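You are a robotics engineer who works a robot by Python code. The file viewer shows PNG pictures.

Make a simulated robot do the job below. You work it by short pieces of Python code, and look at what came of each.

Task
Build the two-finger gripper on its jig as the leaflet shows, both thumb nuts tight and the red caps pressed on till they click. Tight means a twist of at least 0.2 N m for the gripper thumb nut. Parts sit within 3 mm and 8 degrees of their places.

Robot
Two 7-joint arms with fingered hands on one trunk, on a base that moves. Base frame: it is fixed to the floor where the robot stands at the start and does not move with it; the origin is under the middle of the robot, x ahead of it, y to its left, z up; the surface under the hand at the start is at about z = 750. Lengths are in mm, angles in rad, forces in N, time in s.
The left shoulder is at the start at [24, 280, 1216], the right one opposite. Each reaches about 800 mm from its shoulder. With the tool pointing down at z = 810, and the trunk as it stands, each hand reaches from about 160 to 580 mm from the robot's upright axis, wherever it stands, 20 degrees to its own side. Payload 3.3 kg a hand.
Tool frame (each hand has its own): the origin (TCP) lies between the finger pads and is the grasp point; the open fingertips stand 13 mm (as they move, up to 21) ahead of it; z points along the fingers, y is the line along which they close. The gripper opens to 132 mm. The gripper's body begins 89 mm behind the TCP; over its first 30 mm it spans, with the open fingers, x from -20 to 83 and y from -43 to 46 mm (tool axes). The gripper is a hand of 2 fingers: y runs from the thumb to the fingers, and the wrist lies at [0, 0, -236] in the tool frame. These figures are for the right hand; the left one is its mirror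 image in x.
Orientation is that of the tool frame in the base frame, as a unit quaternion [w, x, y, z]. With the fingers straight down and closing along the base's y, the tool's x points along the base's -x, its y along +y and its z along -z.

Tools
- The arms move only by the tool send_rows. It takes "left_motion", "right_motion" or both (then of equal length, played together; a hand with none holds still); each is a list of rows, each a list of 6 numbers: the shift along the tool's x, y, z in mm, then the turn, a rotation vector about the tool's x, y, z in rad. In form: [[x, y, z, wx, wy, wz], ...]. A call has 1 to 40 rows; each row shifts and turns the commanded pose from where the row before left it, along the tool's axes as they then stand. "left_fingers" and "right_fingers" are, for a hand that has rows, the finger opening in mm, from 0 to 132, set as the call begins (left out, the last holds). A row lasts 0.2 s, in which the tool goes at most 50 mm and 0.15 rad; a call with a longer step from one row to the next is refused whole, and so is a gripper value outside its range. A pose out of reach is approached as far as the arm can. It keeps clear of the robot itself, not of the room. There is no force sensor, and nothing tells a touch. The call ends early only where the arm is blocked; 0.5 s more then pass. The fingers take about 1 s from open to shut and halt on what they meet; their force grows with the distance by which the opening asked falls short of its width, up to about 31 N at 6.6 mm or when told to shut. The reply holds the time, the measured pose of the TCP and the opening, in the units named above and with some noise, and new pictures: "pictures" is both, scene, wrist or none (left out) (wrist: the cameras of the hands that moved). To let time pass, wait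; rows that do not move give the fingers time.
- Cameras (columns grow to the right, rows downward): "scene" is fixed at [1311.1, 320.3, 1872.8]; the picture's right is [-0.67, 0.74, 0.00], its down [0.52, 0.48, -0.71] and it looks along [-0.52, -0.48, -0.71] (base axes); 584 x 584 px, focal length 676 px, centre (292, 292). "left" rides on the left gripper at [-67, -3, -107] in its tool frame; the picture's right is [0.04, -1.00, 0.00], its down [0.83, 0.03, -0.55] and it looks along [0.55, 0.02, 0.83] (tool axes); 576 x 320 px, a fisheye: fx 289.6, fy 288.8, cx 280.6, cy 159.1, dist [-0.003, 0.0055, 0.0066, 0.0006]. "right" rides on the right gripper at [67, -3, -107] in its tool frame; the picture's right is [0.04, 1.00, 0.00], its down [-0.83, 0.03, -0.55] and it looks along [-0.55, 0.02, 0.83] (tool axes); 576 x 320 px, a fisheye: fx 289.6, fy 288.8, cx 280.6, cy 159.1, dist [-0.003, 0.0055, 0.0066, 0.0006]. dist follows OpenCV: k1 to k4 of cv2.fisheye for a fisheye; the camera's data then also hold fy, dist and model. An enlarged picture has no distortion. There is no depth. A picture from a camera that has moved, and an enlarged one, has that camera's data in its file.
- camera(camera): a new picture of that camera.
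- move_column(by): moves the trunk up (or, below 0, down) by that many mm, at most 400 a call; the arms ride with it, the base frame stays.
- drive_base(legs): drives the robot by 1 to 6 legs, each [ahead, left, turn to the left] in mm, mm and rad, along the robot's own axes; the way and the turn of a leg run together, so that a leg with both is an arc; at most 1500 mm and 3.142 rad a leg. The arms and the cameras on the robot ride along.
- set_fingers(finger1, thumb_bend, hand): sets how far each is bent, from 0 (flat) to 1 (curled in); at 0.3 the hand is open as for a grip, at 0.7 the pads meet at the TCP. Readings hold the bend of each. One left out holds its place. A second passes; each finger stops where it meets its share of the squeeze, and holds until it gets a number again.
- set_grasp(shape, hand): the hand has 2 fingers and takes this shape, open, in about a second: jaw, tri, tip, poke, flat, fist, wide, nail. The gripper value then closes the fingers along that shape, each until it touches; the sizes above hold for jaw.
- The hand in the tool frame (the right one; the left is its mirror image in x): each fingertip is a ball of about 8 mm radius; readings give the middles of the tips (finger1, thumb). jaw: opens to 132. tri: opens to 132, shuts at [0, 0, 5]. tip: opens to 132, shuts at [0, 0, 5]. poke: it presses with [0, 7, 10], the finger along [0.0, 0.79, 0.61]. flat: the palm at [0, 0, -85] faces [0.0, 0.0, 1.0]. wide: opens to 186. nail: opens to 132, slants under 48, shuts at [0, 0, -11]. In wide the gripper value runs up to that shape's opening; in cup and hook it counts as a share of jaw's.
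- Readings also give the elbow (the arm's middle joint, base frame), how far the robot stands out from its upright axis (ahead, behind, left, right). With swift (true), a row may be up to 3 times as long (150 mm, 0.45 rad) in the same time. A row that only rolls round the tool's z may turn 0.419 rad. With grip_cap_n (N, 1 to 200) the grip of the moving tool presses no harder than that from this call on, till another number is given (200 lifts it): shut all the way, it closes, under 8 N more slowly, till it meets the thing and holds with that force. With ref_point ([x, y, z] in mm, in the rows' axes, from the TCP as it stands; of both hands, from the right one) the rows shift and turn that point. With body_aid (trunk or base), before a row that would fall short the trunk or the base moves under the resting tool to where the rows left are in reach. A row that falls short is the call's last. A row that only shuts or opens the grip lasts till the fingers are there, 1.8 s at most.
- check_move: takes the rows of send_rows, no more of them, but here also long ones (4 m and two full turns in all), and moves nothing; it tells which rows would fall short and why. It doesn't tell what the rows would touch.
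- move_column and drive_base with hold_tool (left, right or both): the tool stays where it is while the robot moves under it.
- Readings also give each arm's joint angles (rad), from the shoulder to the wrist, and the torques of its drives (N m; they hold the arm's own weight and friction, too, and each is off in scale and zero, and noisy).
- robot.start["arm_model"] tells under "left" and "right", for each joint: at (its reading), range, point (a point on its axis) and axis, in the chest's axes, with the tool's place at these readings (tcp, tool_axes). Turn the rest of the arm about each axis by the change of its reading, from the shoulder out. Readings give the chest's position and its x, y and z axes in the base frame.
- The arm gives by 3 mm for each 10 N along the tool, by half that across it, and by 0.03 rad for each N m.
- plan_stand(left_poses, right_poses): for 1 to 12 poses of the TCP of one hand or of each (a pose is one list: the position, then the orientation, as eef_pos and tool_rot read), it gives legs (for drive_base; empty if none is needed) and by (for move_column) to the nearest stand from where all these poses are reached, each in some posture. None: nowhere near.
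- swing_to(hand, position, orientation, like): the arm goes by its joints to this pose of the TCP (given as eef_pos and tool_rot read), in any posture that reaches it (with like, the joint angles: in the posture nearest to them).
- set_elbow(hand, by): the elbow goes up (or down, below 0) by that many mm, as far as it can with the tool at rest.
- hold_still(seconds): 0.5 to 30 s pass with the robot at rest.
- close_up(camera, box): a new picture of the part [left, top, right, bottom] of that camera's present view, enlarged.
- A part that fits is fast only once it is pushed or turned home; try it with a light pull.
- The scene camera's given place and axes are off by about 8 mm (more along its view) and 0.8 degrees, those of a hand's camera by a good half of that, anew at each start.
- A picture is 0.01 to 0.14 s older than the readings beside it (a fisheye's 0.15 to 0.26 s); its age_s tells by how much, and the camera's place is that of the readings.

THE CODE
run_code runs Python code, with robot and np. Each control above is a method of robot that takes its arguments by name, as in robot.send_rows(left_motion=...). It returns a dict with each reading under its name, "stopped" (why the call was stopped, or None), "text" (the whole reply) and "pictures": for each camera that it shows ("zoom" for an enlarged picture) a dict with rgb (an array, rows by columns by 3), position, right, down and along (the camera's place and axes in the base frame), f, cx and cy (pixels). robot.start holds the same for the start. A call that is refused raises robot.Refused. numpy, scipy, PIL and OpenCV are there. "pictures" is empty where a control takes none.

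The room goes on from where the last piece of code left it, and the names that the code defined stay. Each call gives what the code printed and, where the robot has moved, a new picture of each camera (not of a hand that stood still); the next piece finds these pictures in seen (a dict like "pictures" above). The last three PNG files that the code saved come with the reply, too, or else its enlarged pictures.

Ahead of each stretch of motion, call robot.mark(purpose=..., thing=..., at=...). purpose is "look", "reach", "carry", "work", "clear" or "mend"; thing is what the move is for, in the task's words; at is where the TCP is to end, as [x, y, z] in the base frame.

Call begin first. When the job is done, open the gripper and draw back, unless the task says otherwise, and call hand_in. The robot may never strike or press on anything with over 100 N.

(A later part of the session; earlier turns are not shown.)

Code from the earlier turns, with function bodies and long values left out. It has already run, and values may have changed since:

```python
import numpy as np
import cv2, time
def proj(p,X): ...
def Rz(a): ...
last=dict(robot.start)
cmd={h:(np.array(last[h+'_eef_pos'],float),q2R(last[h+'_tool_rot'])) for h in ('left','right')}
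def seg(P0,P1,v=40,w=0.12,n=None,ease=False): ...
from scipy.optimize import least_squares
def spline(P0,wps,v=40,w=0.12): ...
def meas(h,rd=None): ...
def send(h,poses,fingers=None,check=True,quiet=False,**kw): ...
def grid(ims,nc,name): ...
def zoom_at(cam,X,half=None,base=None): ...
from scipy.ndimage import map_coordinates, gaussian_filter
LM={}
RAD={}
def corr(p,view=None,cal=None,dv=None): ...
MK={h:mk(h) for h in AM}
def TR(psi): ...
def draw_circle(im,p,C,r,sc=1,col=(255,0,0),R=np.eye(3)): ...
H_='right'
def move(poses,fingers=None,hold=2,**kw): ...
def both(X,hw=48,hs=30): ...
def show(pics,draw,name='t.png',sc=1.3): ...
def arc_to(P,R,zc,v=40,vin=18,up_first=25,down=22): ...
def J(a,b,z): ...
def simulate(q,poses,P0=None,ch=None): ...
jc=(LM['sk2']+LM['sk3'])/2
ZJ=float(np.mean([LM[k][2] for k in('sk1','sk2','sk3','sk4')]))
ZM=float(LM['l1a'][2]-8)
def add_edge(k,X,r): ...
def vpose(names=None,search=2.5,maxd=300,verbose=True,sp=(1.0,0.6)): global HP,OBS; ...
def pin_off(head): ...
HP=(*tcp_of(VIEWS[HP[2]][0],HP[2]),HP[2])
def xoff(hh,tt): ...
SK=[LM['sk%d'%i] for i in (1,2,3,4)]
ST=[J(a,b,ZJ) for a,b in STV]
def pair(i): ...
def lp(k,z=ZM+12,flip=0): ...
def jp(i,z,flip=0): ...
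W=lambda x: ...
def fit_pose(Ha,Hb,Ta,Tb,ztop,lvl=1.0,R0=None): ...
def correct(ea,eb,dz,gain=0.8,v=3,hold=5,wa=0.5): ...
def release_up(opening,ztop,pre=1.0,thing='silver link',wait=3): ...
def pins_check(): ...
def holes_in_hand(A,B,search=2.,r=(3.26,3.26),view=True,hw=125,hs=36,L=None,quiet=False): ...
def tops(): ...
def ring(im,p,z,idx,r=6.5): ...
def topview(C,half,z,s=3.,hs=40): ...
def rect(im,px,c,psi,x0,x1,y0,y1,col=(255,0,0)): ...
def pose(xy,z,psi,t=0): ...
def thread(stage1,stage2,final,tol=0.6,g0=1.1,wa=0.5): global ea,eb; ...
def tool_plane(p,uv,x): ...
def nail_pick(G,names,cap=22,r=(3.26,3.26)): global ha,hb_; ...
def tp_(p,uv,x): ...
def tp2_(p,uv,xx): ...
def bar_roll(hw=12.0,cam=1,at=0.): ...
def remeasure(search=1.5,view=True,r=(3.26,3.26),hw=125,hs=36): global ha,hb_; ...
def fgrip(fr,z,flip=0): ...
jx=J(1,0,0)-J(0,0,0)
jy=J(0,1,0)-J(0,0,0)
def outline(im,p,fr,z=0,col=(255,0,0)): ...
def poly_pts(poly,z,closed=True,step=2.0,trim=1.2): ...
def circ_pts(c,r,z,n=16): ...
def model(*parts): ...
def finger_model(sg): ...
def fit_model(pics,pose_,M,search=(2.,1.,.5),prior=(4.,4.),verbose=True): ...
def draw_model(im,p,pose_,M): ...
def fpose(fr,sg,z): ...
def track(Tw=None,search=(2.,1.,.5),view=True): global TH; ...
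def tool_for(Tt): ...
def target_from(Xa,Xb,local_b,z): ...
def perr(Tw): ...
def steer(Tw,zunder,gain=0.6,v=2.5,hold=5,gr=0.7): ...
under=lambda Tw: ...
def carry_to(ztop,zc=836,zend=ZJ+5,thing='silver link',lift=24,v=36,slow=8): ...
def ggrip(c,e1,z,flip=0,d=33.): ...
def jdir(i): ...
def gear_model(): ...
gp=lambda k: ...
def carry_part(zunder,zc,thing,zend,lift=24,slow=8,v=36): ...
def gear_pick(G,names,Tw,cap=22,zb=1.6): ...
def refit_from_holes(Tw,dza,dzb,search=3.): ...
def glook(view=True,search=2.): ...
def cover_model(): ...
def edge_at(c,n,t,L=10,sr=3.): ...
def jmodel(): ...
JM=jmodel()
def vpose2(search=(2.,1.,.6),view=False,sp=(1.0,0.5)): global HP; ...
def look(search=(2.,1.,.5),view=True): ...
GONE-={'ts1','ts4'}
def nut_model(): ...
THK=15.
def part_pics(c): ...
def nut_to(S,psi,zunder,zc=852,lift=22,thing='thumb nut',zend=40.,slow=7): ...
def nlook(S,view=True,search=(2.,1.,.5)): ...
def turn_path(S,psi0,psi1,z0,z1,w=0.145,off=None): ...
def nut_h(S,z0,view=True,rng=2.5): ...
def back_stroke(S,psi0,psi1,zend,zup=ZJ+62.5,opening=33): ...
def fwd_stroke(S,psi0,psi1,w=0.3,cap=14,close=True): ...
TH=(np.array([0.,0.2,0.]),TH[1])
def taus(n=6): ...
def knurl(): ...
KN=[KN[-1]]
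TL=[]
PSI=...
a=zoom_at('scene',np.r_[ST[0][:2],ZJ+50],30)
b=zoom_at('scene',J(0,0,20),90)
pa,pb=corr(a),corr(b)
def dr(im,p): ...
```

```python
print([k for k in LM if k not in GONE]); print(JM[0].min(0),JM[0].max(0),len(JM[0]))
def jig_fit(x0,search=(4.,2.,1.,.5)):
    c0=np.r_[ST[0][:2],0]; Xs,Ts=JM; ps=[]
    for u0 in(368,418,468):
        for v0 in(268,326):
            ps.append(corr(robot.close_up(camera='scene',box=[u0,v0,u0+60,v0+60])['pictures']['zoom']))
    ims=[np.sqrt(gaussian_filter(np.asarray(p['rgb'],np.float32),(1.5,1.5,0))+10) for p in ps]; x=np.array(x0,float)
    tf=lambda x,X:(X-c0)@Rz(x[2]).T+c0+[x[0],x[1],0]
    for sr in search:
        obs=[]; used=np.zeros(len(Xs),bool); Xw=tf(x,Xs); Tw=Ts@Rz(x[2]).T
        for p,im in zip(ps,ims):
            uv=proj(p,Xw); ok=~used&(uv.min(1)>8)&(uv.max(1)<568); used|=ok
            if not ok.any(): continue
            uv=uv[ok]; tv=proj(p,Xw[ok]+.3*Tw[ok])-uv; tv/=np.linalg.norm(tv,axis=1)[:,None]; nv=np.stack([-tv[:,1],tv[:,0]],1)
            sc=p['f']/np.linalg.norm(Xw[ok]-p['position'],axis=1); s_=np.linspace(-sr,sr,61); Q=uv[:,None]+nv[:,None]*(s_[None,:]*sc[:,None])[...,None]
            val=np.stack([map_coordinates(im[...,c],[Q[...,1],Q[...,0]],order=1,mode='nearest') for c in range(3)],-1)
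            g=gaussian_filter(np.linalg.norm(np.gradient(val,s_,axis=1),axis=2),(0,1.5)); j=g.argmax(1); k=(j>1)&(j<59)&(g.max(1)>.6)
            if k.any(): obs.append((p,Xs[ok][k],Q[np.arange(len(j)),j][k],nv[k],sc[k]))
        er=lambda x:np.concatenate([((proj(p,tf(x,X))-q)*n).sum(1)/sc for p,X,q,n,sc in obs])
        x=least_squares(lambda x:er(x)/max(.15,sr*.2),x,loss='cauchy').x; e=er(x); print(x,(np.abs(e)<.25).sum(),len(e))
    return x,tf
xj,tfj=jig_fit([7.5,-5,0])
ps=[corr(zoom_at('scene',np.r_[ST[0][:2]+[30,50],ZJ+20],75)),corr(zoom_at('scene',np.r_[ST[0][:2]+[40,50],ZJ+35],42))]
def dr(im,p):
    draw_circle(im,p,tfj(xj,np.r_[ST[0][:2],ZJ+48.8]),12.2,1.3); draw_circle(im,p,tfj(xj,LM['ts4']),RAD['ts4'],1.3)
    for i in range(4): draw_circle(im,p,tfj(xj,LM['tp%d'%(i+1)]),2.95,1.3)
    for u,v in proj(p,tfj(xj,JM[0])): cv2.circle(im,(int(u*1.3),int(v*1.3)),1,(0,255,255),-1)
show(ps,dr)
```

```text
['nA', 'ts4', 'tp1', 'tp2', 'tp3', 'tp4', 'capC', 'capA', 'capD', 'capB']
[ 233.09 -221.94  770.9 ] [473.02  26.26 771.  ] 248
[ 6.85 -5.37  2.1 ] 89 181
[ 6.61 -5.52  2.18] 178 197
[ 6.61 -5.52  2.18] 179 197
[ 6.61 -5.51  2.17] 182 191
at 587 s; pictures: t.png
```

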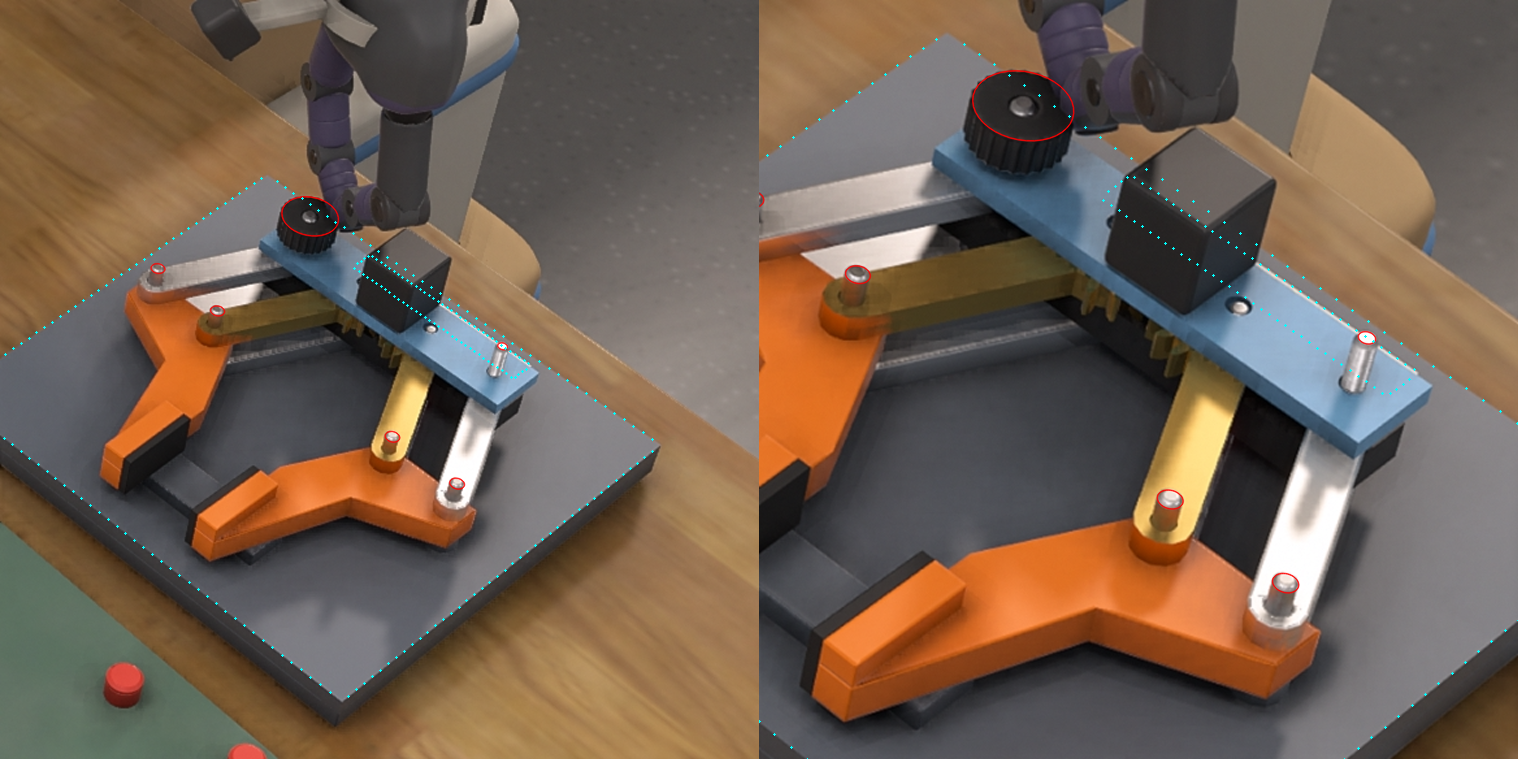

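```python
def apply_jig(x,tf):
    global ST,SK,JM,jc,jx,jy
    ST=np.array([tf(x,np.array(s,float)) for s in ST]); SK=np.array([tf(x,np.array(s,float)) for s in SK])
    for k in LM:
        if k[:2] in('ts','tp','sk','st'): LM[k]=tf(x,LM[k])
    JM=(tf(x,JM[0]),JM[1]@Rz(x[2]).T)
    jc=tf(x,np.r_[jc[:2],0])[:len(jc)]; jx=(Rz(x[2])@np.r_[jx[:2],0])[:len(jx)]; jy=(Rz(x[2])@np.r_[jy[:2],0])[:len(jy)]
apply_jig(xj,tfj); print(ST,SK,jx)
add_edge('nt1',np.r_[ST[0][:2],ZJ+50.],RAD['ts4']); GONE.add('nt1')
p0,R0=cmd[H_]; S=ST[0]; OFF=np.array([-0.7,0.,0.9])
e=np.r_[S[:2]-(TR(108)@np.array([0,.2,0]))[:2]-OFF[:2],ZJ+48.0-OFF[2]]
robot.mark(purpose='mend',thing='thumb nut',at=[float(x) for x in e])
u=np.array([284.8,-135.8,821.])
move([((p0+u)/2,R0),(u,R0),(u+[-.3,.2,4],R0),(u+[-.3,.2,11],R0),(u+[0,0,18],R0)],hold=0,grip_cap_n=8)
path=spline(cmd[H_],[(np.r_[(u[:2]+e[:2])/2,840.],TR(127)),(np.r_[e[:2],838.],TR(110)),(e+[0,0,8],TR(108))],v=7)+[(e+[0,0,4],TR(108)),(e+[0,0,1.2],TR(108)),(e,TR(108))]
move(path,fingers=34,hold=3); PSI=108
vpose2(); print('in tool',HP[1].T@(np.r_[S[:2],ZJ+48.8]-HP[0]),last['right_fingertips'],last['right_joint torques'])
show(both(np.r_[S[:2],ZJ+48.8],hw=60,hs=24),lambda im,p:draw_circle(im,p,np.r_[S[:2],ZJ+48.8],12.2,1.3))
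```

```text
[[ 297.19 -146.47  770.9 ]
 [ 301.21 -112.71  770.9 ]
 [ 305.52  -76.56  770.9 ]
 [ 309.54  -42.8   770.9 ]] [[ 356.68 -183.36  770.89]
 [ 360.71 -149.59  770.89]
 [ 372.01  -54.69  770.91]
 [ 376.03  -20.92  770.91]] [ 0.99 -0.12  0.  ]
t 588.3 open 0.1 q [ 1.46  0.47 -1.97  2.14 -1.24 -0.33  0.51] read-cmd [-0.6 -0.6 -0.9]
t 591.0 open 33.2 q [ 1.42  0.52 -2.01  2.13 -1.18 -0.39  1.07] read-cmd [-0.88  0.21 -0.8 ]
R160 ['ts4', 'tp1', 'tp2', 'capC'] edges 162/166 | P [ 296.11 -146.12  818.65] shift [-0.05  0.29  0.11] P-cmd [-1.97  0.29  0.65] rot [-0.04  0.37  0.09]
in tool [ 0.66 -0.91 -1.06] [[0.4, 25.2, 5.0], [-0.4, -24.6, 5.2]] [11.98, 0.08, 4.58, 2.54, -0.09, -0.12, 0.0]
Traceback (most recent call last):
  File "code213", line 18, in <module>
    show(both(np.r_[S[:2],ZJ+48.8],hw=60,hs=24),lambda im,p:draw_circle(im,p,np.r_[S[:2],ZJ+48.8],12.2,1.3))
         ~~~~^^^^^^^^^^^^^^^^^^^^^^^^^^^^^^^^^^
  File "code38", line 34, in both
    a=zoom_at('scene',X,hs); b=zoom_at('right',X,hw); b['hand']='right'
  File "code17", line 4, in zoom_at
    u,v=proj(base,X); W,Hh=(584,584) if cam=='scene' else (576,320)
        ~~~~^^^^^^^^
  File "code2", line 20, in proj
    X=np.asarray(X,float); d=X-p['position']
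                               ~^^^^^^^^^^^^
IndexError: only integers, slices (`:`), ellipsis (`...`), numpy.newaxis (`None`) and integer or boolean arrays are valid indices
at 591 s; pictures: scene, right, 3372_zoom.png, 3373_zoom.png, 3374_zoom.png
```

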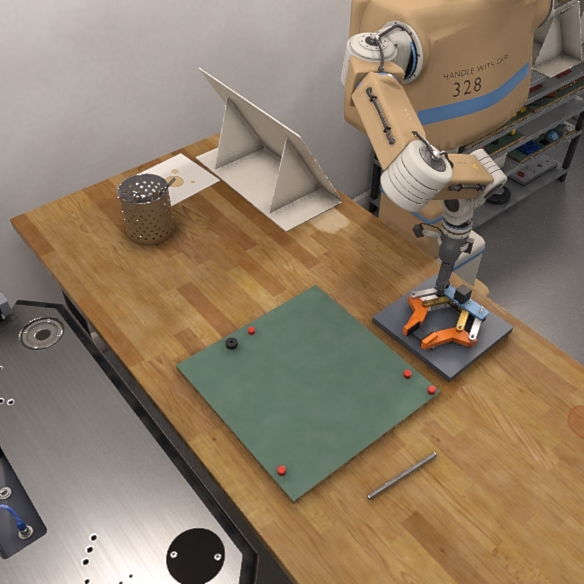

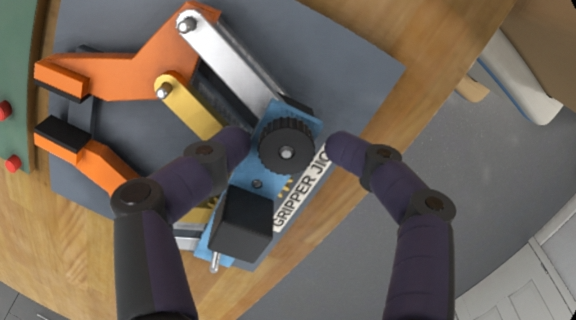

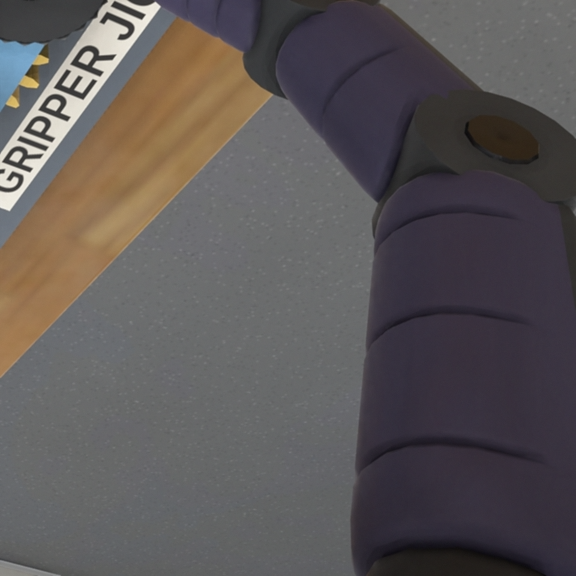

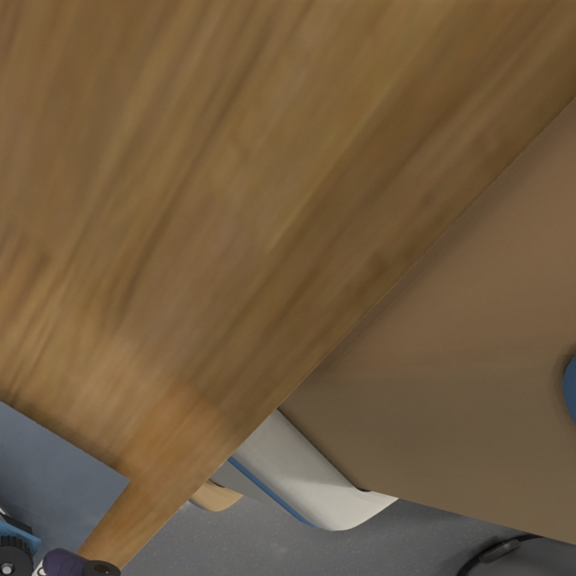

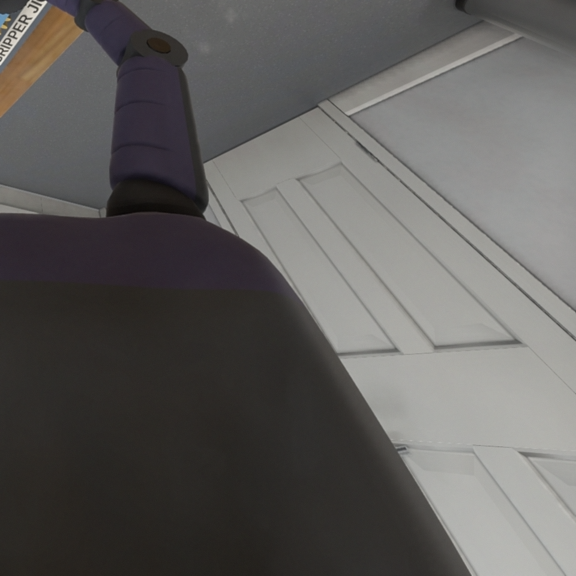

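```python
S=robot.camera(camera='scene')['pictures']['scene']; GONE.add('nt1')
p0,R0=cmd[H_]; p1=p0+R0@np.array([.55,-.9,0])
robot.mark(purpose='mend',thing='thumb nut',at=[float(x) for x in p1])
move([(p1,R0),(p1,R0)],hold=0)
move([(p1,R0)],fingers=0,hold=0,grip_cap_n=20)
print(last['right_fingertips'],last['right_joint torques'])
vpose2(); print('in tool',HP[1].T@(np.r_[ST[0][:2],ZJ+48.8]-HP[0]))
KN=[knurl()]
show(both(np.r_[ST[0][:2],ZJ+48.8],hw=60,hs=24),lambda im,p:draw_circle(im,p,np.r_[ST[0][:2],ZJ+48.8],12.2,1.3))
```

```text
t 591.5 open 33.2 q [ 1.42  0.52 -2.01  2.13 -1.18 -0.39  1.07] read-cmd [-1.31 -1.25  1.  ]
t 592.9 open 20.8 q [ 1.42  0.53 -2.01  2.13 -1.18 -0.39  1.07] read-cmd [-1.51 -1.35 -1.  ]
[[0.2, 15.8, 4.6], [-0.7, -16.7, 3.0]] [11.98, 0.22, 4.8, 2.64, -0.16, -0.12, 0.0]
R161 ['ts4', 'tp1', 'tp2', 'capC'] edges 154/162 | P [ 297.56 -146.4   818.33] shift [-0.01  0.3  -0.03] P-cmd [-1.54  0.26  0.33] rot [-0.05  0.36  0.09]
in tool [-0.05  0.39 -1.37]
at 593 s; pictures: scene, right, t.png
```

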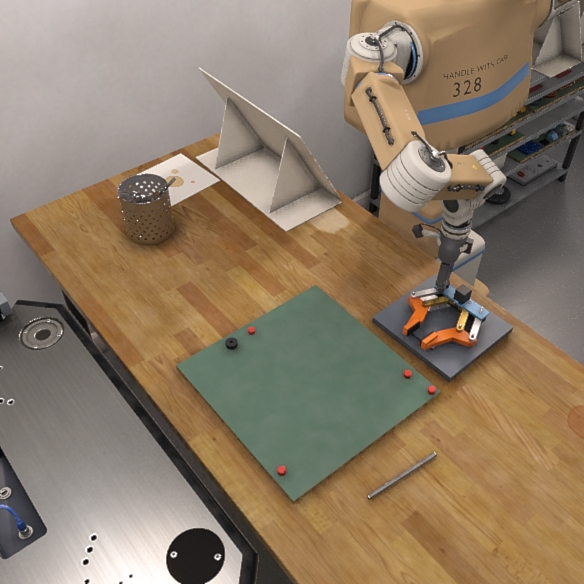

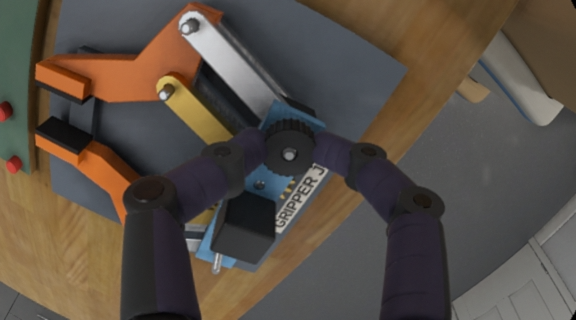

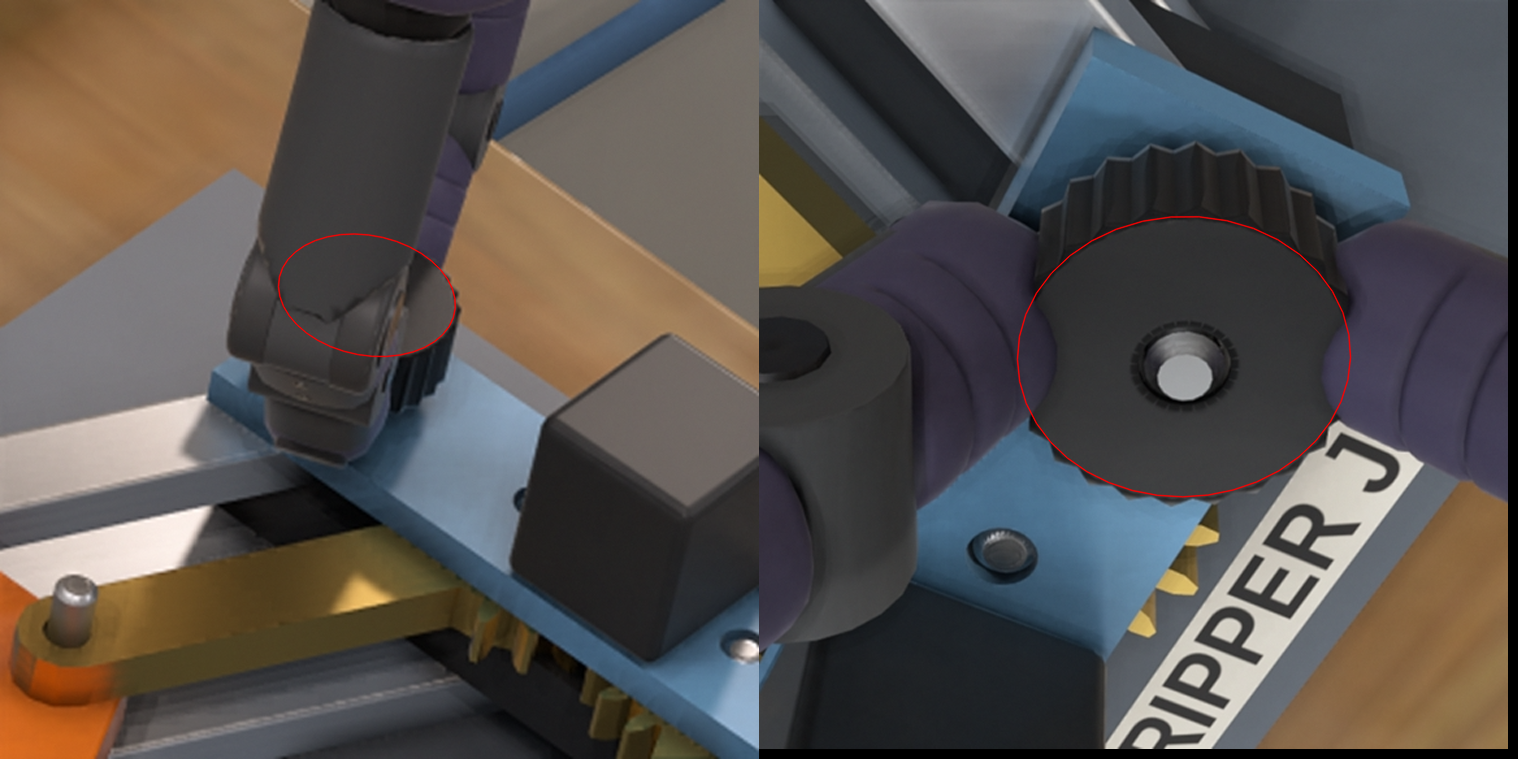

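```python
def twist(steps,d=7,cap=20,goal=.34):
    global PSI
    t0=np.array(last['right_joint torques']); p0=cmd[H_][0]; TL=[]
    robot.mark(purpose='work',thing='thumb nut',at=[float(x) for x in p0])
    for i in range(steps):
        PSI-=d; send(H_,[(p0,TR(PSI))],quiet=True,check=False,grip_cap_n=cap); t=np.array(last['right_joint torques']); TL.append(t[6]); KN.append(knurl())
        print(PSI,'t',last['time_s'],'tau',t[4:],'read-cmd',meas(H_)[0]-p0)
        if np.hypot(*(t-t0)[4:6])>1.0 or (len(TL)>1 and np.mean(TL[-2:])>=goal): break
    return TL
TL=twist(3)
grid(KN,2,'t.png')
```

```text
101 t 593.6 tau [-0.01  0.39  0.13] read-cmd [-1.71 -1.75 -1.  ]
94 t 594.2 tau [ 0.55 -0.66  0.08] read-cmd [-0.71 -2.25 -1.  ]
87 t 594.8 tau [ 0.25 -1.53  0.14] read-cmd [-2.41 -3.55 -1.5 ]
at 595 s; pictures: scene, right, t.png
```

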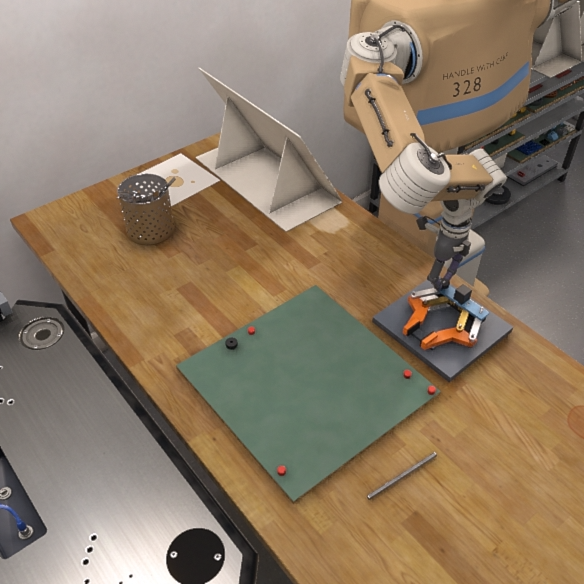

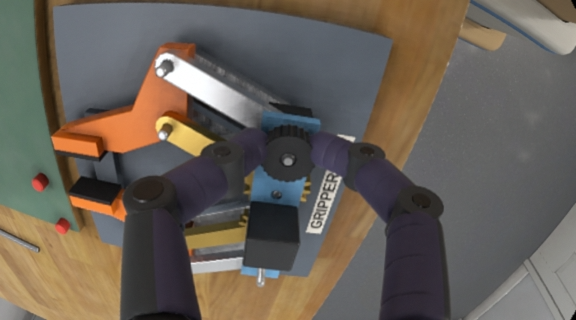

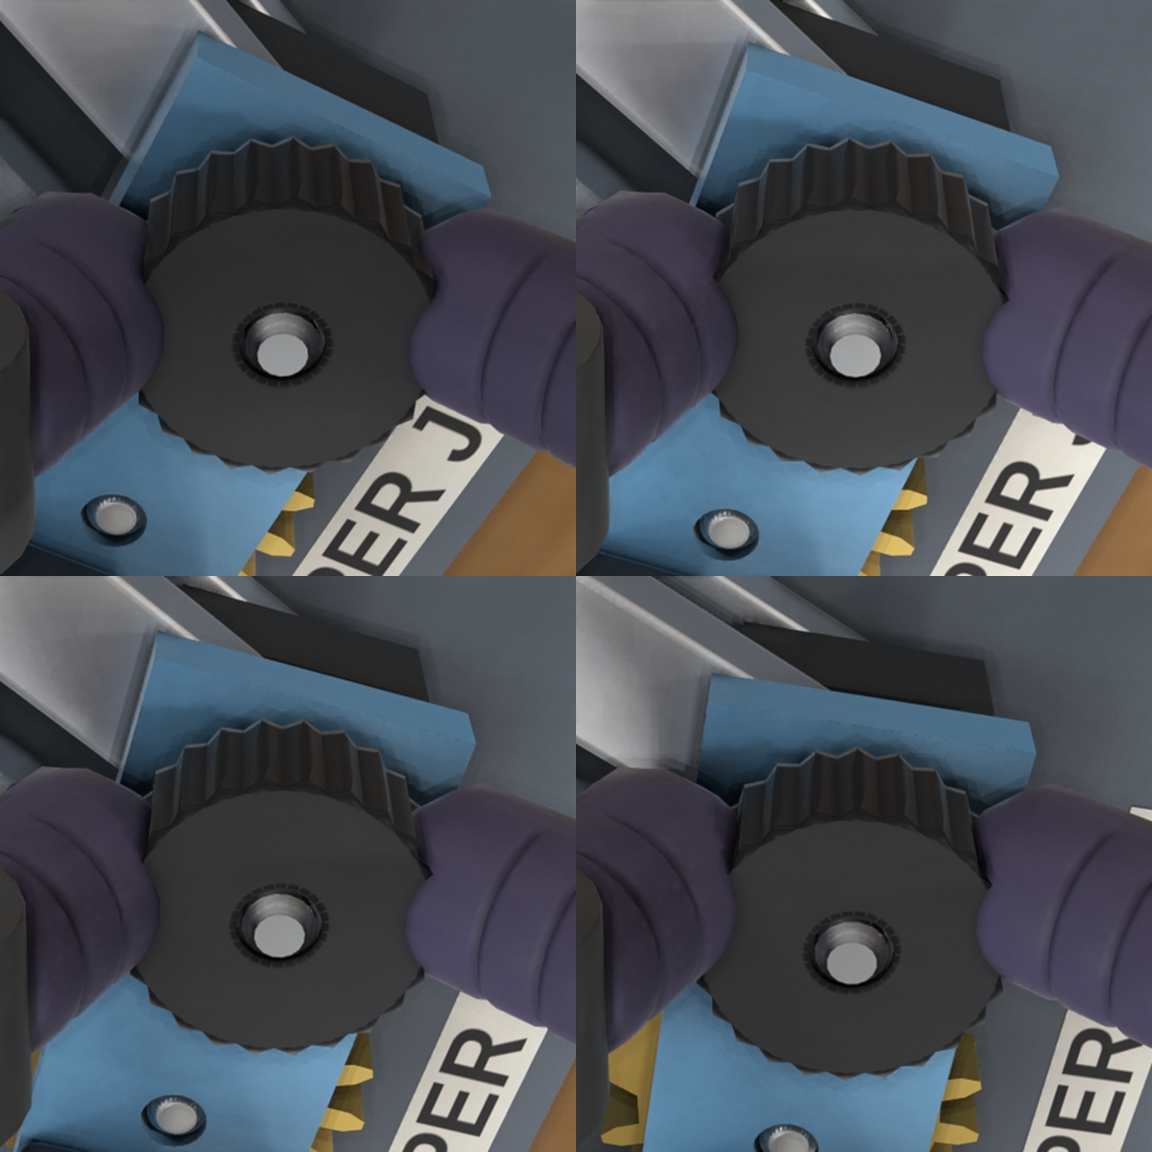

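```python
release_up(37,ZJ+72,pre=.6,thing='thumb nut',wait=3)
print(MK['right'][5])
xj,tfj=jig_fit([0,0,0],search=(2.,1.,.5))
ZB=nut_h(ST[0],ZJ+48.8,rng=1.)
q=np.array(last['right_joint angles']); nA=LM['nA']
for ps_ in(110,133,160,195):
    P=np.r_[nA[:2],ZM+15.3]; path=arc_to(P,TR(ps_),858); o,w,mm=simulate(q,path); sv=cmd[H_]; cmd[H_]=path[-1]
    p2=arc_to(np.r_[ST[3][:2],ZJ+53],TR(133),858); o2,w2,m2=simulate(o[-1],p2); cmd[H_]=p2[-1]
    o3,w3,m3=simulate(o2[-1],[(p2[-1][0],TR(a)) for a in np.linspace(133,-15,12)]); cmd[H_]=sv
    print(ps_,len(path),o[-1],round(w,2),round(mm,2),'|',len(p2),o2[-1],round(w2,2),'|',o3[-1],round(w3,2))
```

```text
t 597.1 open 36.2 q [ 1.46  0.53 -1.97  2.2  -1.25 -0.35  1.51] read-cmd [-1.21 -1.25  0.3 ]
[[-1.15  2.97]
 [-0.4   2.57]
 [-2.57  2.57]
 [ 0.03  2.51]
 [-1.47  1.47]
 [-2.01  2.01]
 [-3.    3.  ]]
[0.01 0.   0.  ] 179 194
[0. 0. 0.] 179 191
[-0.  0. -0.] 180 188
nut top over jig 48.75
110 17 [ 1.58  1.72 -2.52  1.34 -0.63  0.19 -0.81] 0.0 0.04 | 18 [ 1.45  0.44 -1.94  1.65 -1.16 -0.15  0.28] 0.0 | [ 1.24  0.48 -1.58  1.6  -1.41 -0.31  2.75] 0.0
133 17 [ 1.57  1.72 -2.52  1.34 -0.62  0.19 -1.21] 0.0 0.05 | 18 [ 1.45  0.44 -1.93  1.65 -1.16 -0.15  0.28] 0.0 | [ 1.24  0.48 -1.58  1.6  -1.41 -0.31  2.75] 0.0
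160 17 [ 1.55  1.72 -2.51  1.34 -0.62  0.19 -1.67] 0.0 0.06 | 18 [ 1.45  0.44 -1.93  1.65 -1.16 -0.16  0.27] 0.0 | [ 1.23  0.48 -1.57  1.6  -1.41 -0.31  2.75] 0.0
195 20 [ 1.53  1.72 -2.5   1.35 -0.61  0.19 -2.28] 0.0 0.07 | 18 [ 1.44  0.44 -1.92  1.65 -1.17 -0.16  0.27] 0.0 | [ 1.23  0.48 -1.57  1.6  -1.41 -0.32  2.75] 0.0
at 597 s; pictures: scene, right, t.png
```

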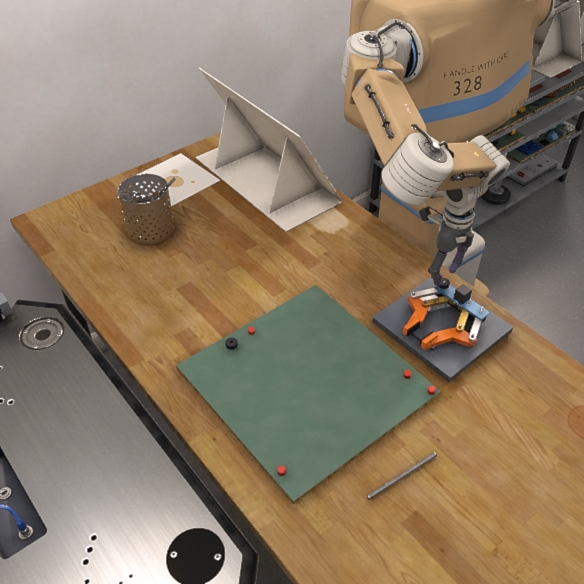

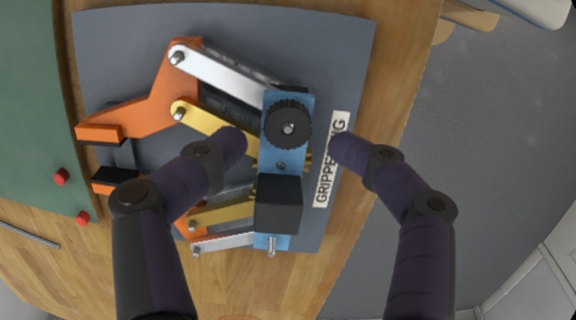

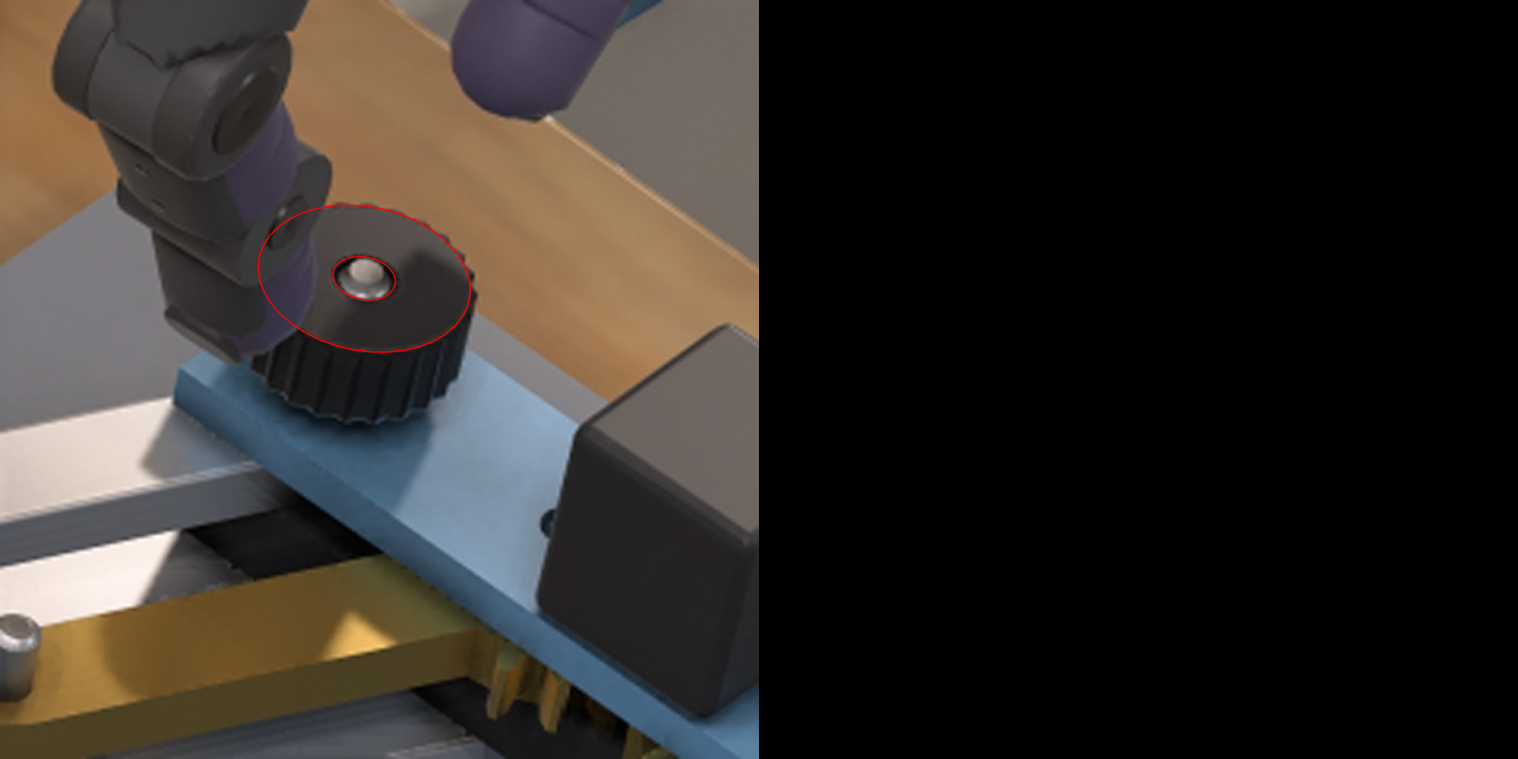

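```python
nA=LM['nA']; R_=TR(185); P_=np.r_[nA[:2],ZM+15.3+4]
robot.mark(purpose='reach',thing='thumb nut',at=[float(nA[0]),float(nA[1]),float(ZM+15.3)])
path=arc_to(P_,R_,856,v=40,vin=12,up_first=5,down=25); o,w,mm=simulate(np.array(last['right_joint angles']),path); print(len(path),o[-1],w,mm)
move(path,fingers=38,hold=5)
vpose(); print('in tool',HP[1].T@(nA-HP[0]),last['right_fingertips'])
show(both(nA,hw=60,hs=24),lambda im,p:draw_circle(im,p,nA,12.2,1.3))
```

```text
19 [ 1.52  1.73 -2.45  1.36 -0.64  0.18 -2.12] 6.467071868205089e-10 0.11315734975639158
t 602.0 open 36.8 q [ 1.51  1.78 -2.39  1.4  -0.68  0.15 -2.15] read-cmd [-0.88 -1.37  0.28]
R162 nA:0.05 capA:0.05 | P [ 712.18 -396.58  783.35] P-cmd [-0.3  -0.75  1.23] rot [-0.03 -0.02 -0.09]
in tool [ 0.36 -0.72  5.53] [[-0.1, 27.9, 5.7], [0.1, -27.0, 4.9]]
at 602 s; pictures: scene, right, t.png
```

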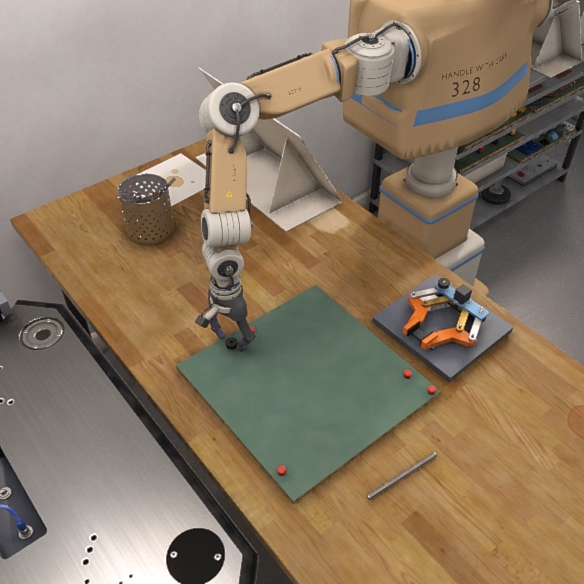

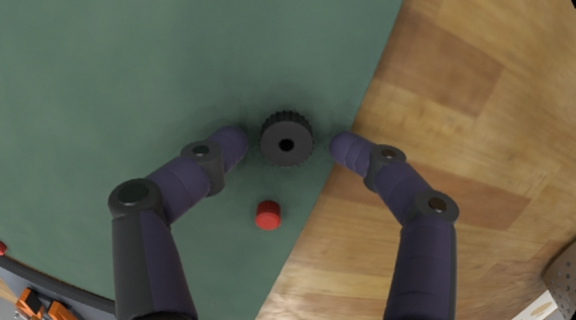

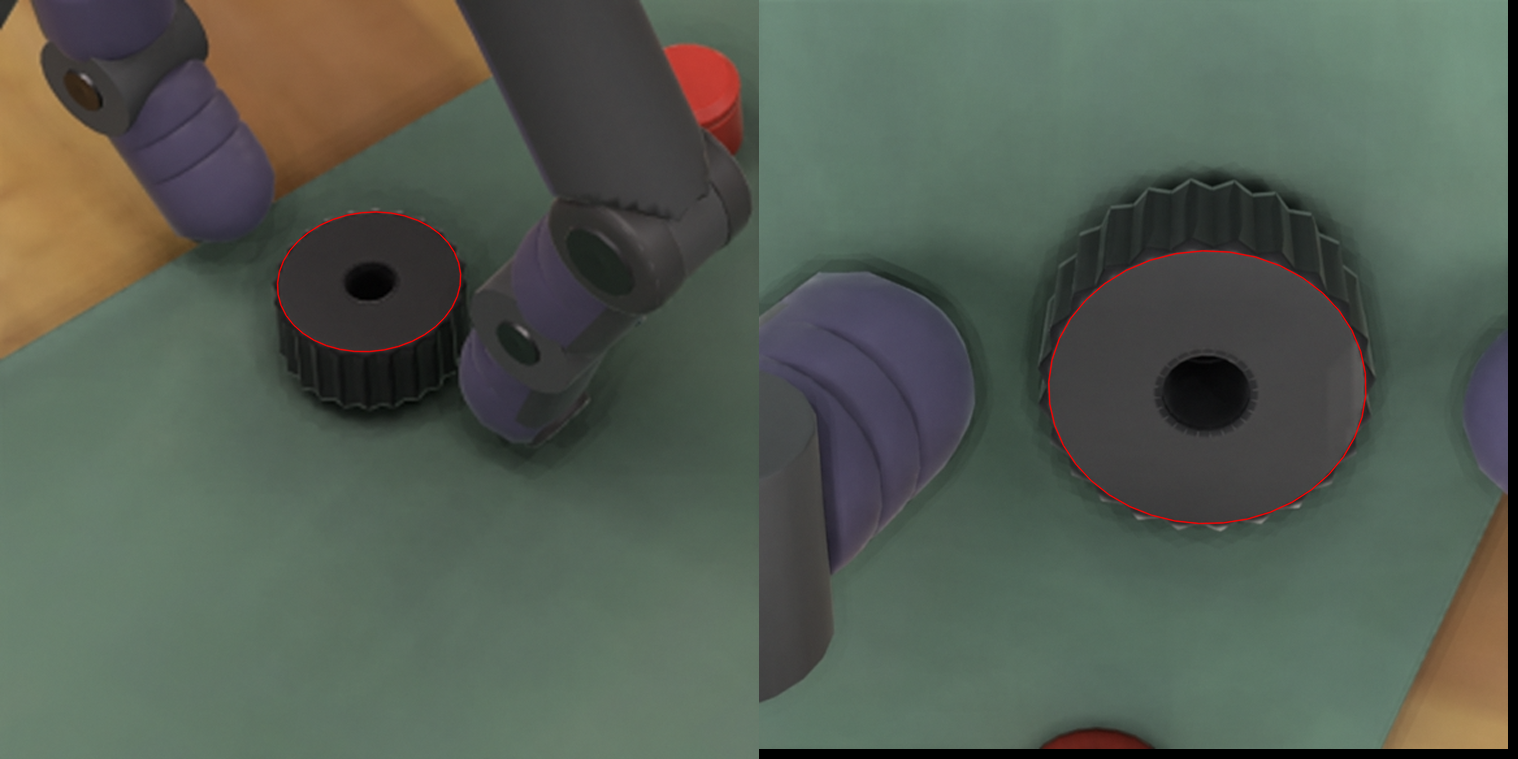

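```python
p0,R0=cmd[H_]; p1=p0+R0@np.array([.25,-.7,5.0])
robot.mark(purpose='reach',thing='thumb nut',at=[float(x) for x in p1])
move(seg((p0,R0),(p1,R0),v=2),hold=3)
vpose(); print('in tool',HP[1].T@(nA-HP[0]),last['right_fingertips'],'TCP over mat %.2f'%(HP[0][2]-ZM))
def drf(im,p):
    draw_circle(im,p,nA,12.2,1.3)
    for t in last['right_fingertips']:
        c=W(np.array(t)); u,v=proj(p,c); cv2.circle(im,(int(u*1.3),int(v*1.3)),int(8*1.3*p['f']/np.linalg.norm(c-p['position'])),(0,255,255),1)
show(both(nA,hw=90,hs=24),drf)
```

```text
t 603.3 open 36.8 q [ 1.37  1.73 -2.36  1.39 -0.58  0.18 -2.08] read-cmd [-1.07 -1.49  0.18]
R163 nA:0.06 capA:0.06 | P [ 712.71 -396.46  778.83] P-cmd [ 0.04 -1.35  1.71] rot [ 0.02 -0.08 -0.1 ]
in tool [-0.17 -0.65  1.01] [[-0.1, 27.9, 5.7], [0.1, -27.0, 4.9]] TCP over mat 16.01
at 603 s; pictures: scene, right, t.png
```

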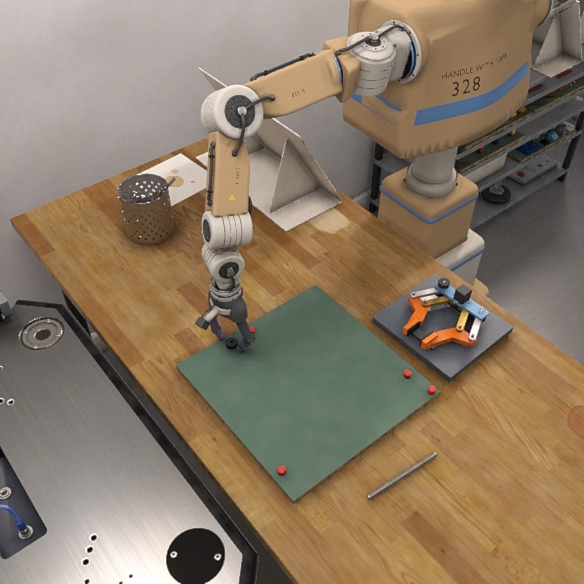

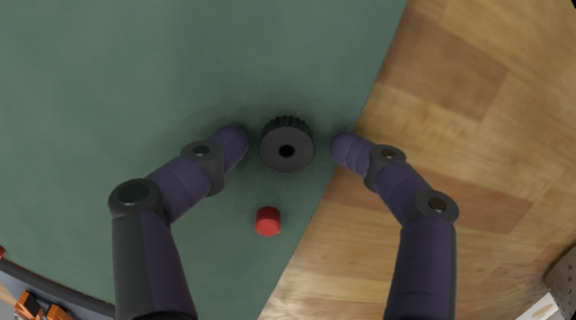

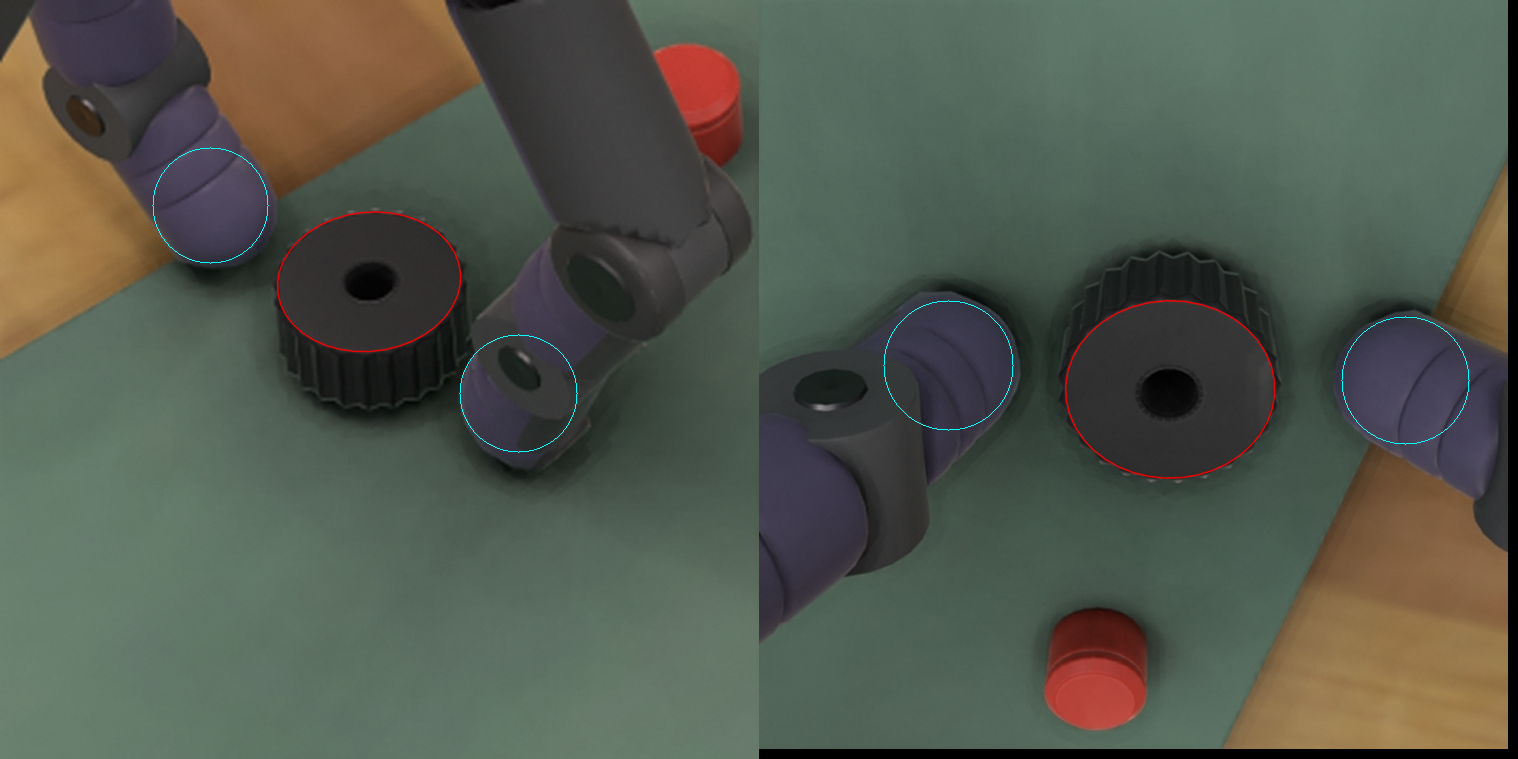

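```python
p0,R0=cmd[H_]; p1=p0+R0@np.array([0,-.3,0.9])
move([(p1,R0)],hold=0)
move([(p1,R0)],fingers=0,hold=0,grip_cap_n=8)
vpose(); GONE.add('nA')
Tw=track((nA.copy(),np.eye(3))); print(last['right_fingertips'])
```

```text
t 603.8 open 37.1 q [ 1.37  1.72 -2.36  1.39 -0.58  0.18 -2.08] read-cmd [-0.14 -2.29 -0.22]
t 604.9 open 21.4 q [ 1.37  1.72 -2.36  1.39 -0.58  0.18 -2.08] read-cmd [-0.14 -2.39 -0.12]
R164 capA:0.01 | P [ 710.95 -397.    777.52] P-cmd [-1.69 -2.18  1.3 ] rot [-0.24 -0.16 -0.17]
  model fit d [ 0.96  0.64  1.78 -1.71 -5.46 -0.06] inliers ['11/68', '8/68']
  part at [ 713.44 -395.19  779.59] over jig 8.7 tilt [-5.45  1.71] in hand [ 2.63 -1.58 -2.07]
[[0.2, 23.5, 4.8], [0.2, -14.6, 5.4]]
at 605 s; pictures: scene, right, t.png
```

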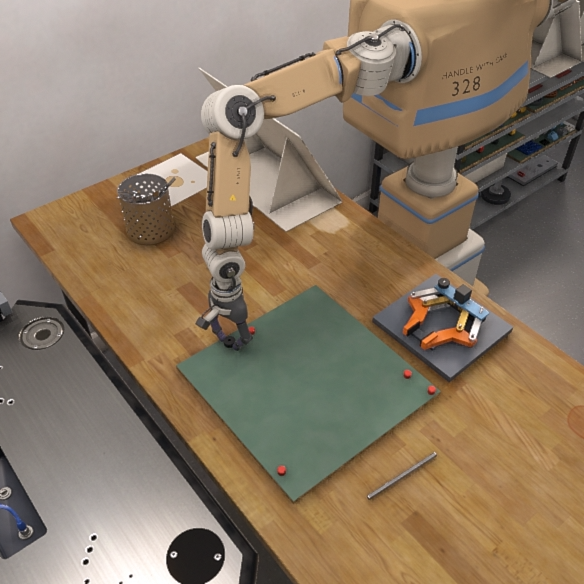

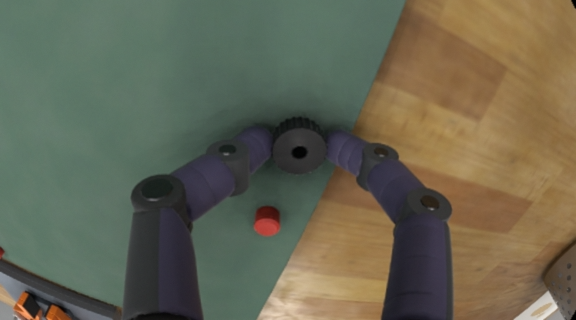

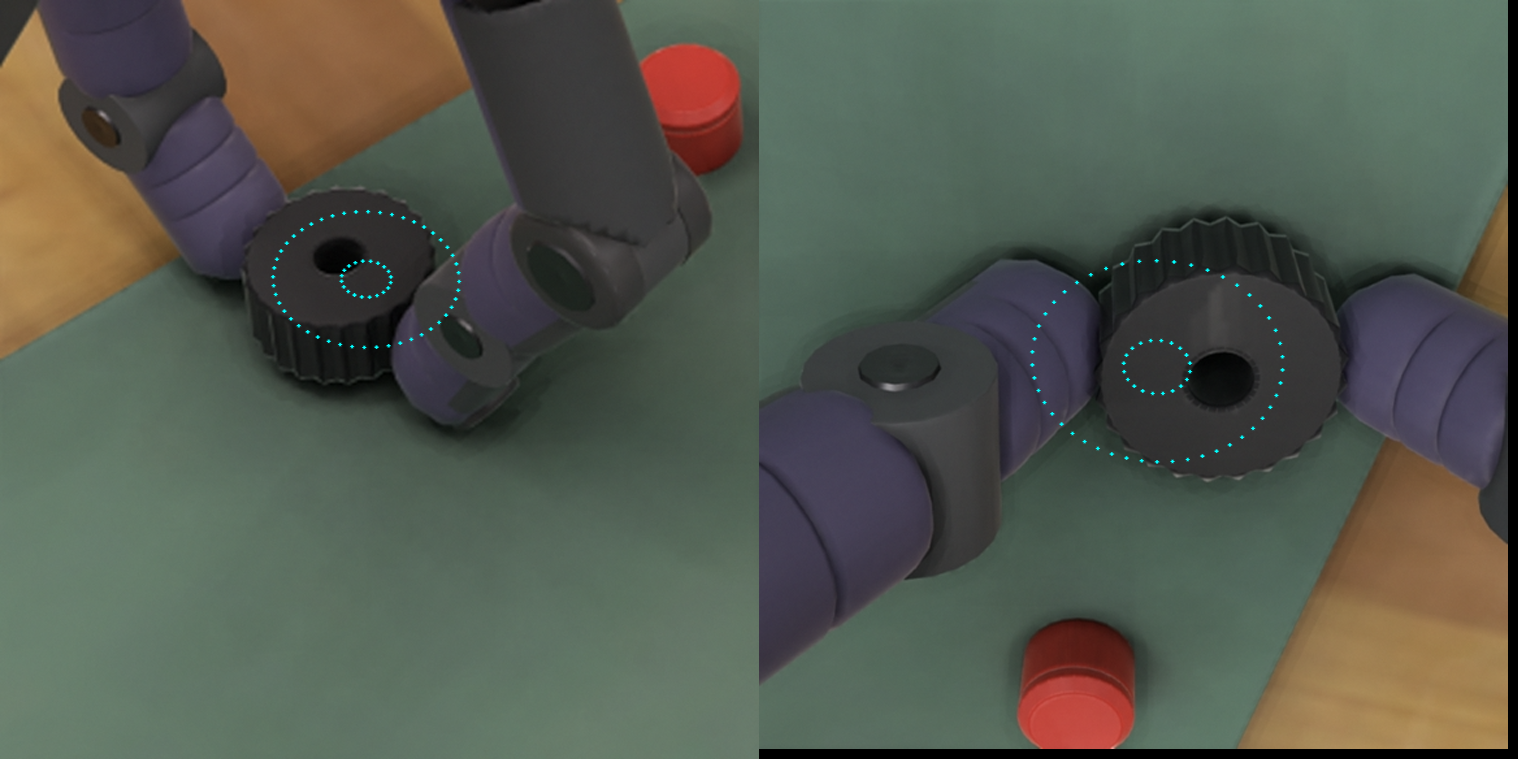

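```python
Tw=track((nA+np.array([.45,-5.3,0]),np.eye(3)),view=False)
TH=(np.array([0.,4.4,0.]),TH[1]); OFF=np.array([-0.9,0.,0.5])
nut_to(ST[3],133,56,zc=858,lift=20,zend=38.,slow=4)
vpose2(); print(last['right_fingertips'])
TH=(np.r_[0,np.mean(last['right_fingertips'],0)[1],0.],HP[1].T@np.eye(3))
Tw=track(search=(3.,1.5,.5)); b=Tw[0]-Tw[1][:,2]*THK; print('underside err',(b-ST[3])[:2],b[2]-ZJ)
```

```text
model fit d [-1.39 -0.9  -0.21  0.97  0.03  9.04] inliers ['14/68', '62/68']
  part at [ 711.54 -402.03  777.61] over jig 6.7 tilt [ 0.11 -0.96] in hand [ 0.16  5.06 -0.06]
25 [ 1.43  0.47 -1.81  1.66 -1.28 -0.16  0.26] 0.0 0.16 j7 min -2.192825060912253
t 611.0 open 20.8 q [ 1.48  0.47 -1.88  1.71 -1.23 -0.15  0.3 ] read-cmd [-0.66  0.8   1.1 ]
R165 ['tp3', 'tp4'] edges 110/110 | P [311.87 -39.8  843.23] shift [-0.04 -0.01 -0.14] P-cmd [-1.79 -0.    1.83] rot [0.07 0.3  0.2 ]
[[0.3, 22.5, 5.1], [0.1, -13.6, 4.3]]
  model fit d [-0.05  0.39  0.73  1.08 -1.32  0.02] inliers ['36/68', '62/68']
  part at [308.57 -42.46 843.97] over jig 73.1 tilt [-1.32 -1.08] in hand [-0.33  4.22 -0.73]
underside err [-0.62  0.63] 58.07294215206582
at 611 s; pictures: scene, right, t.png
```

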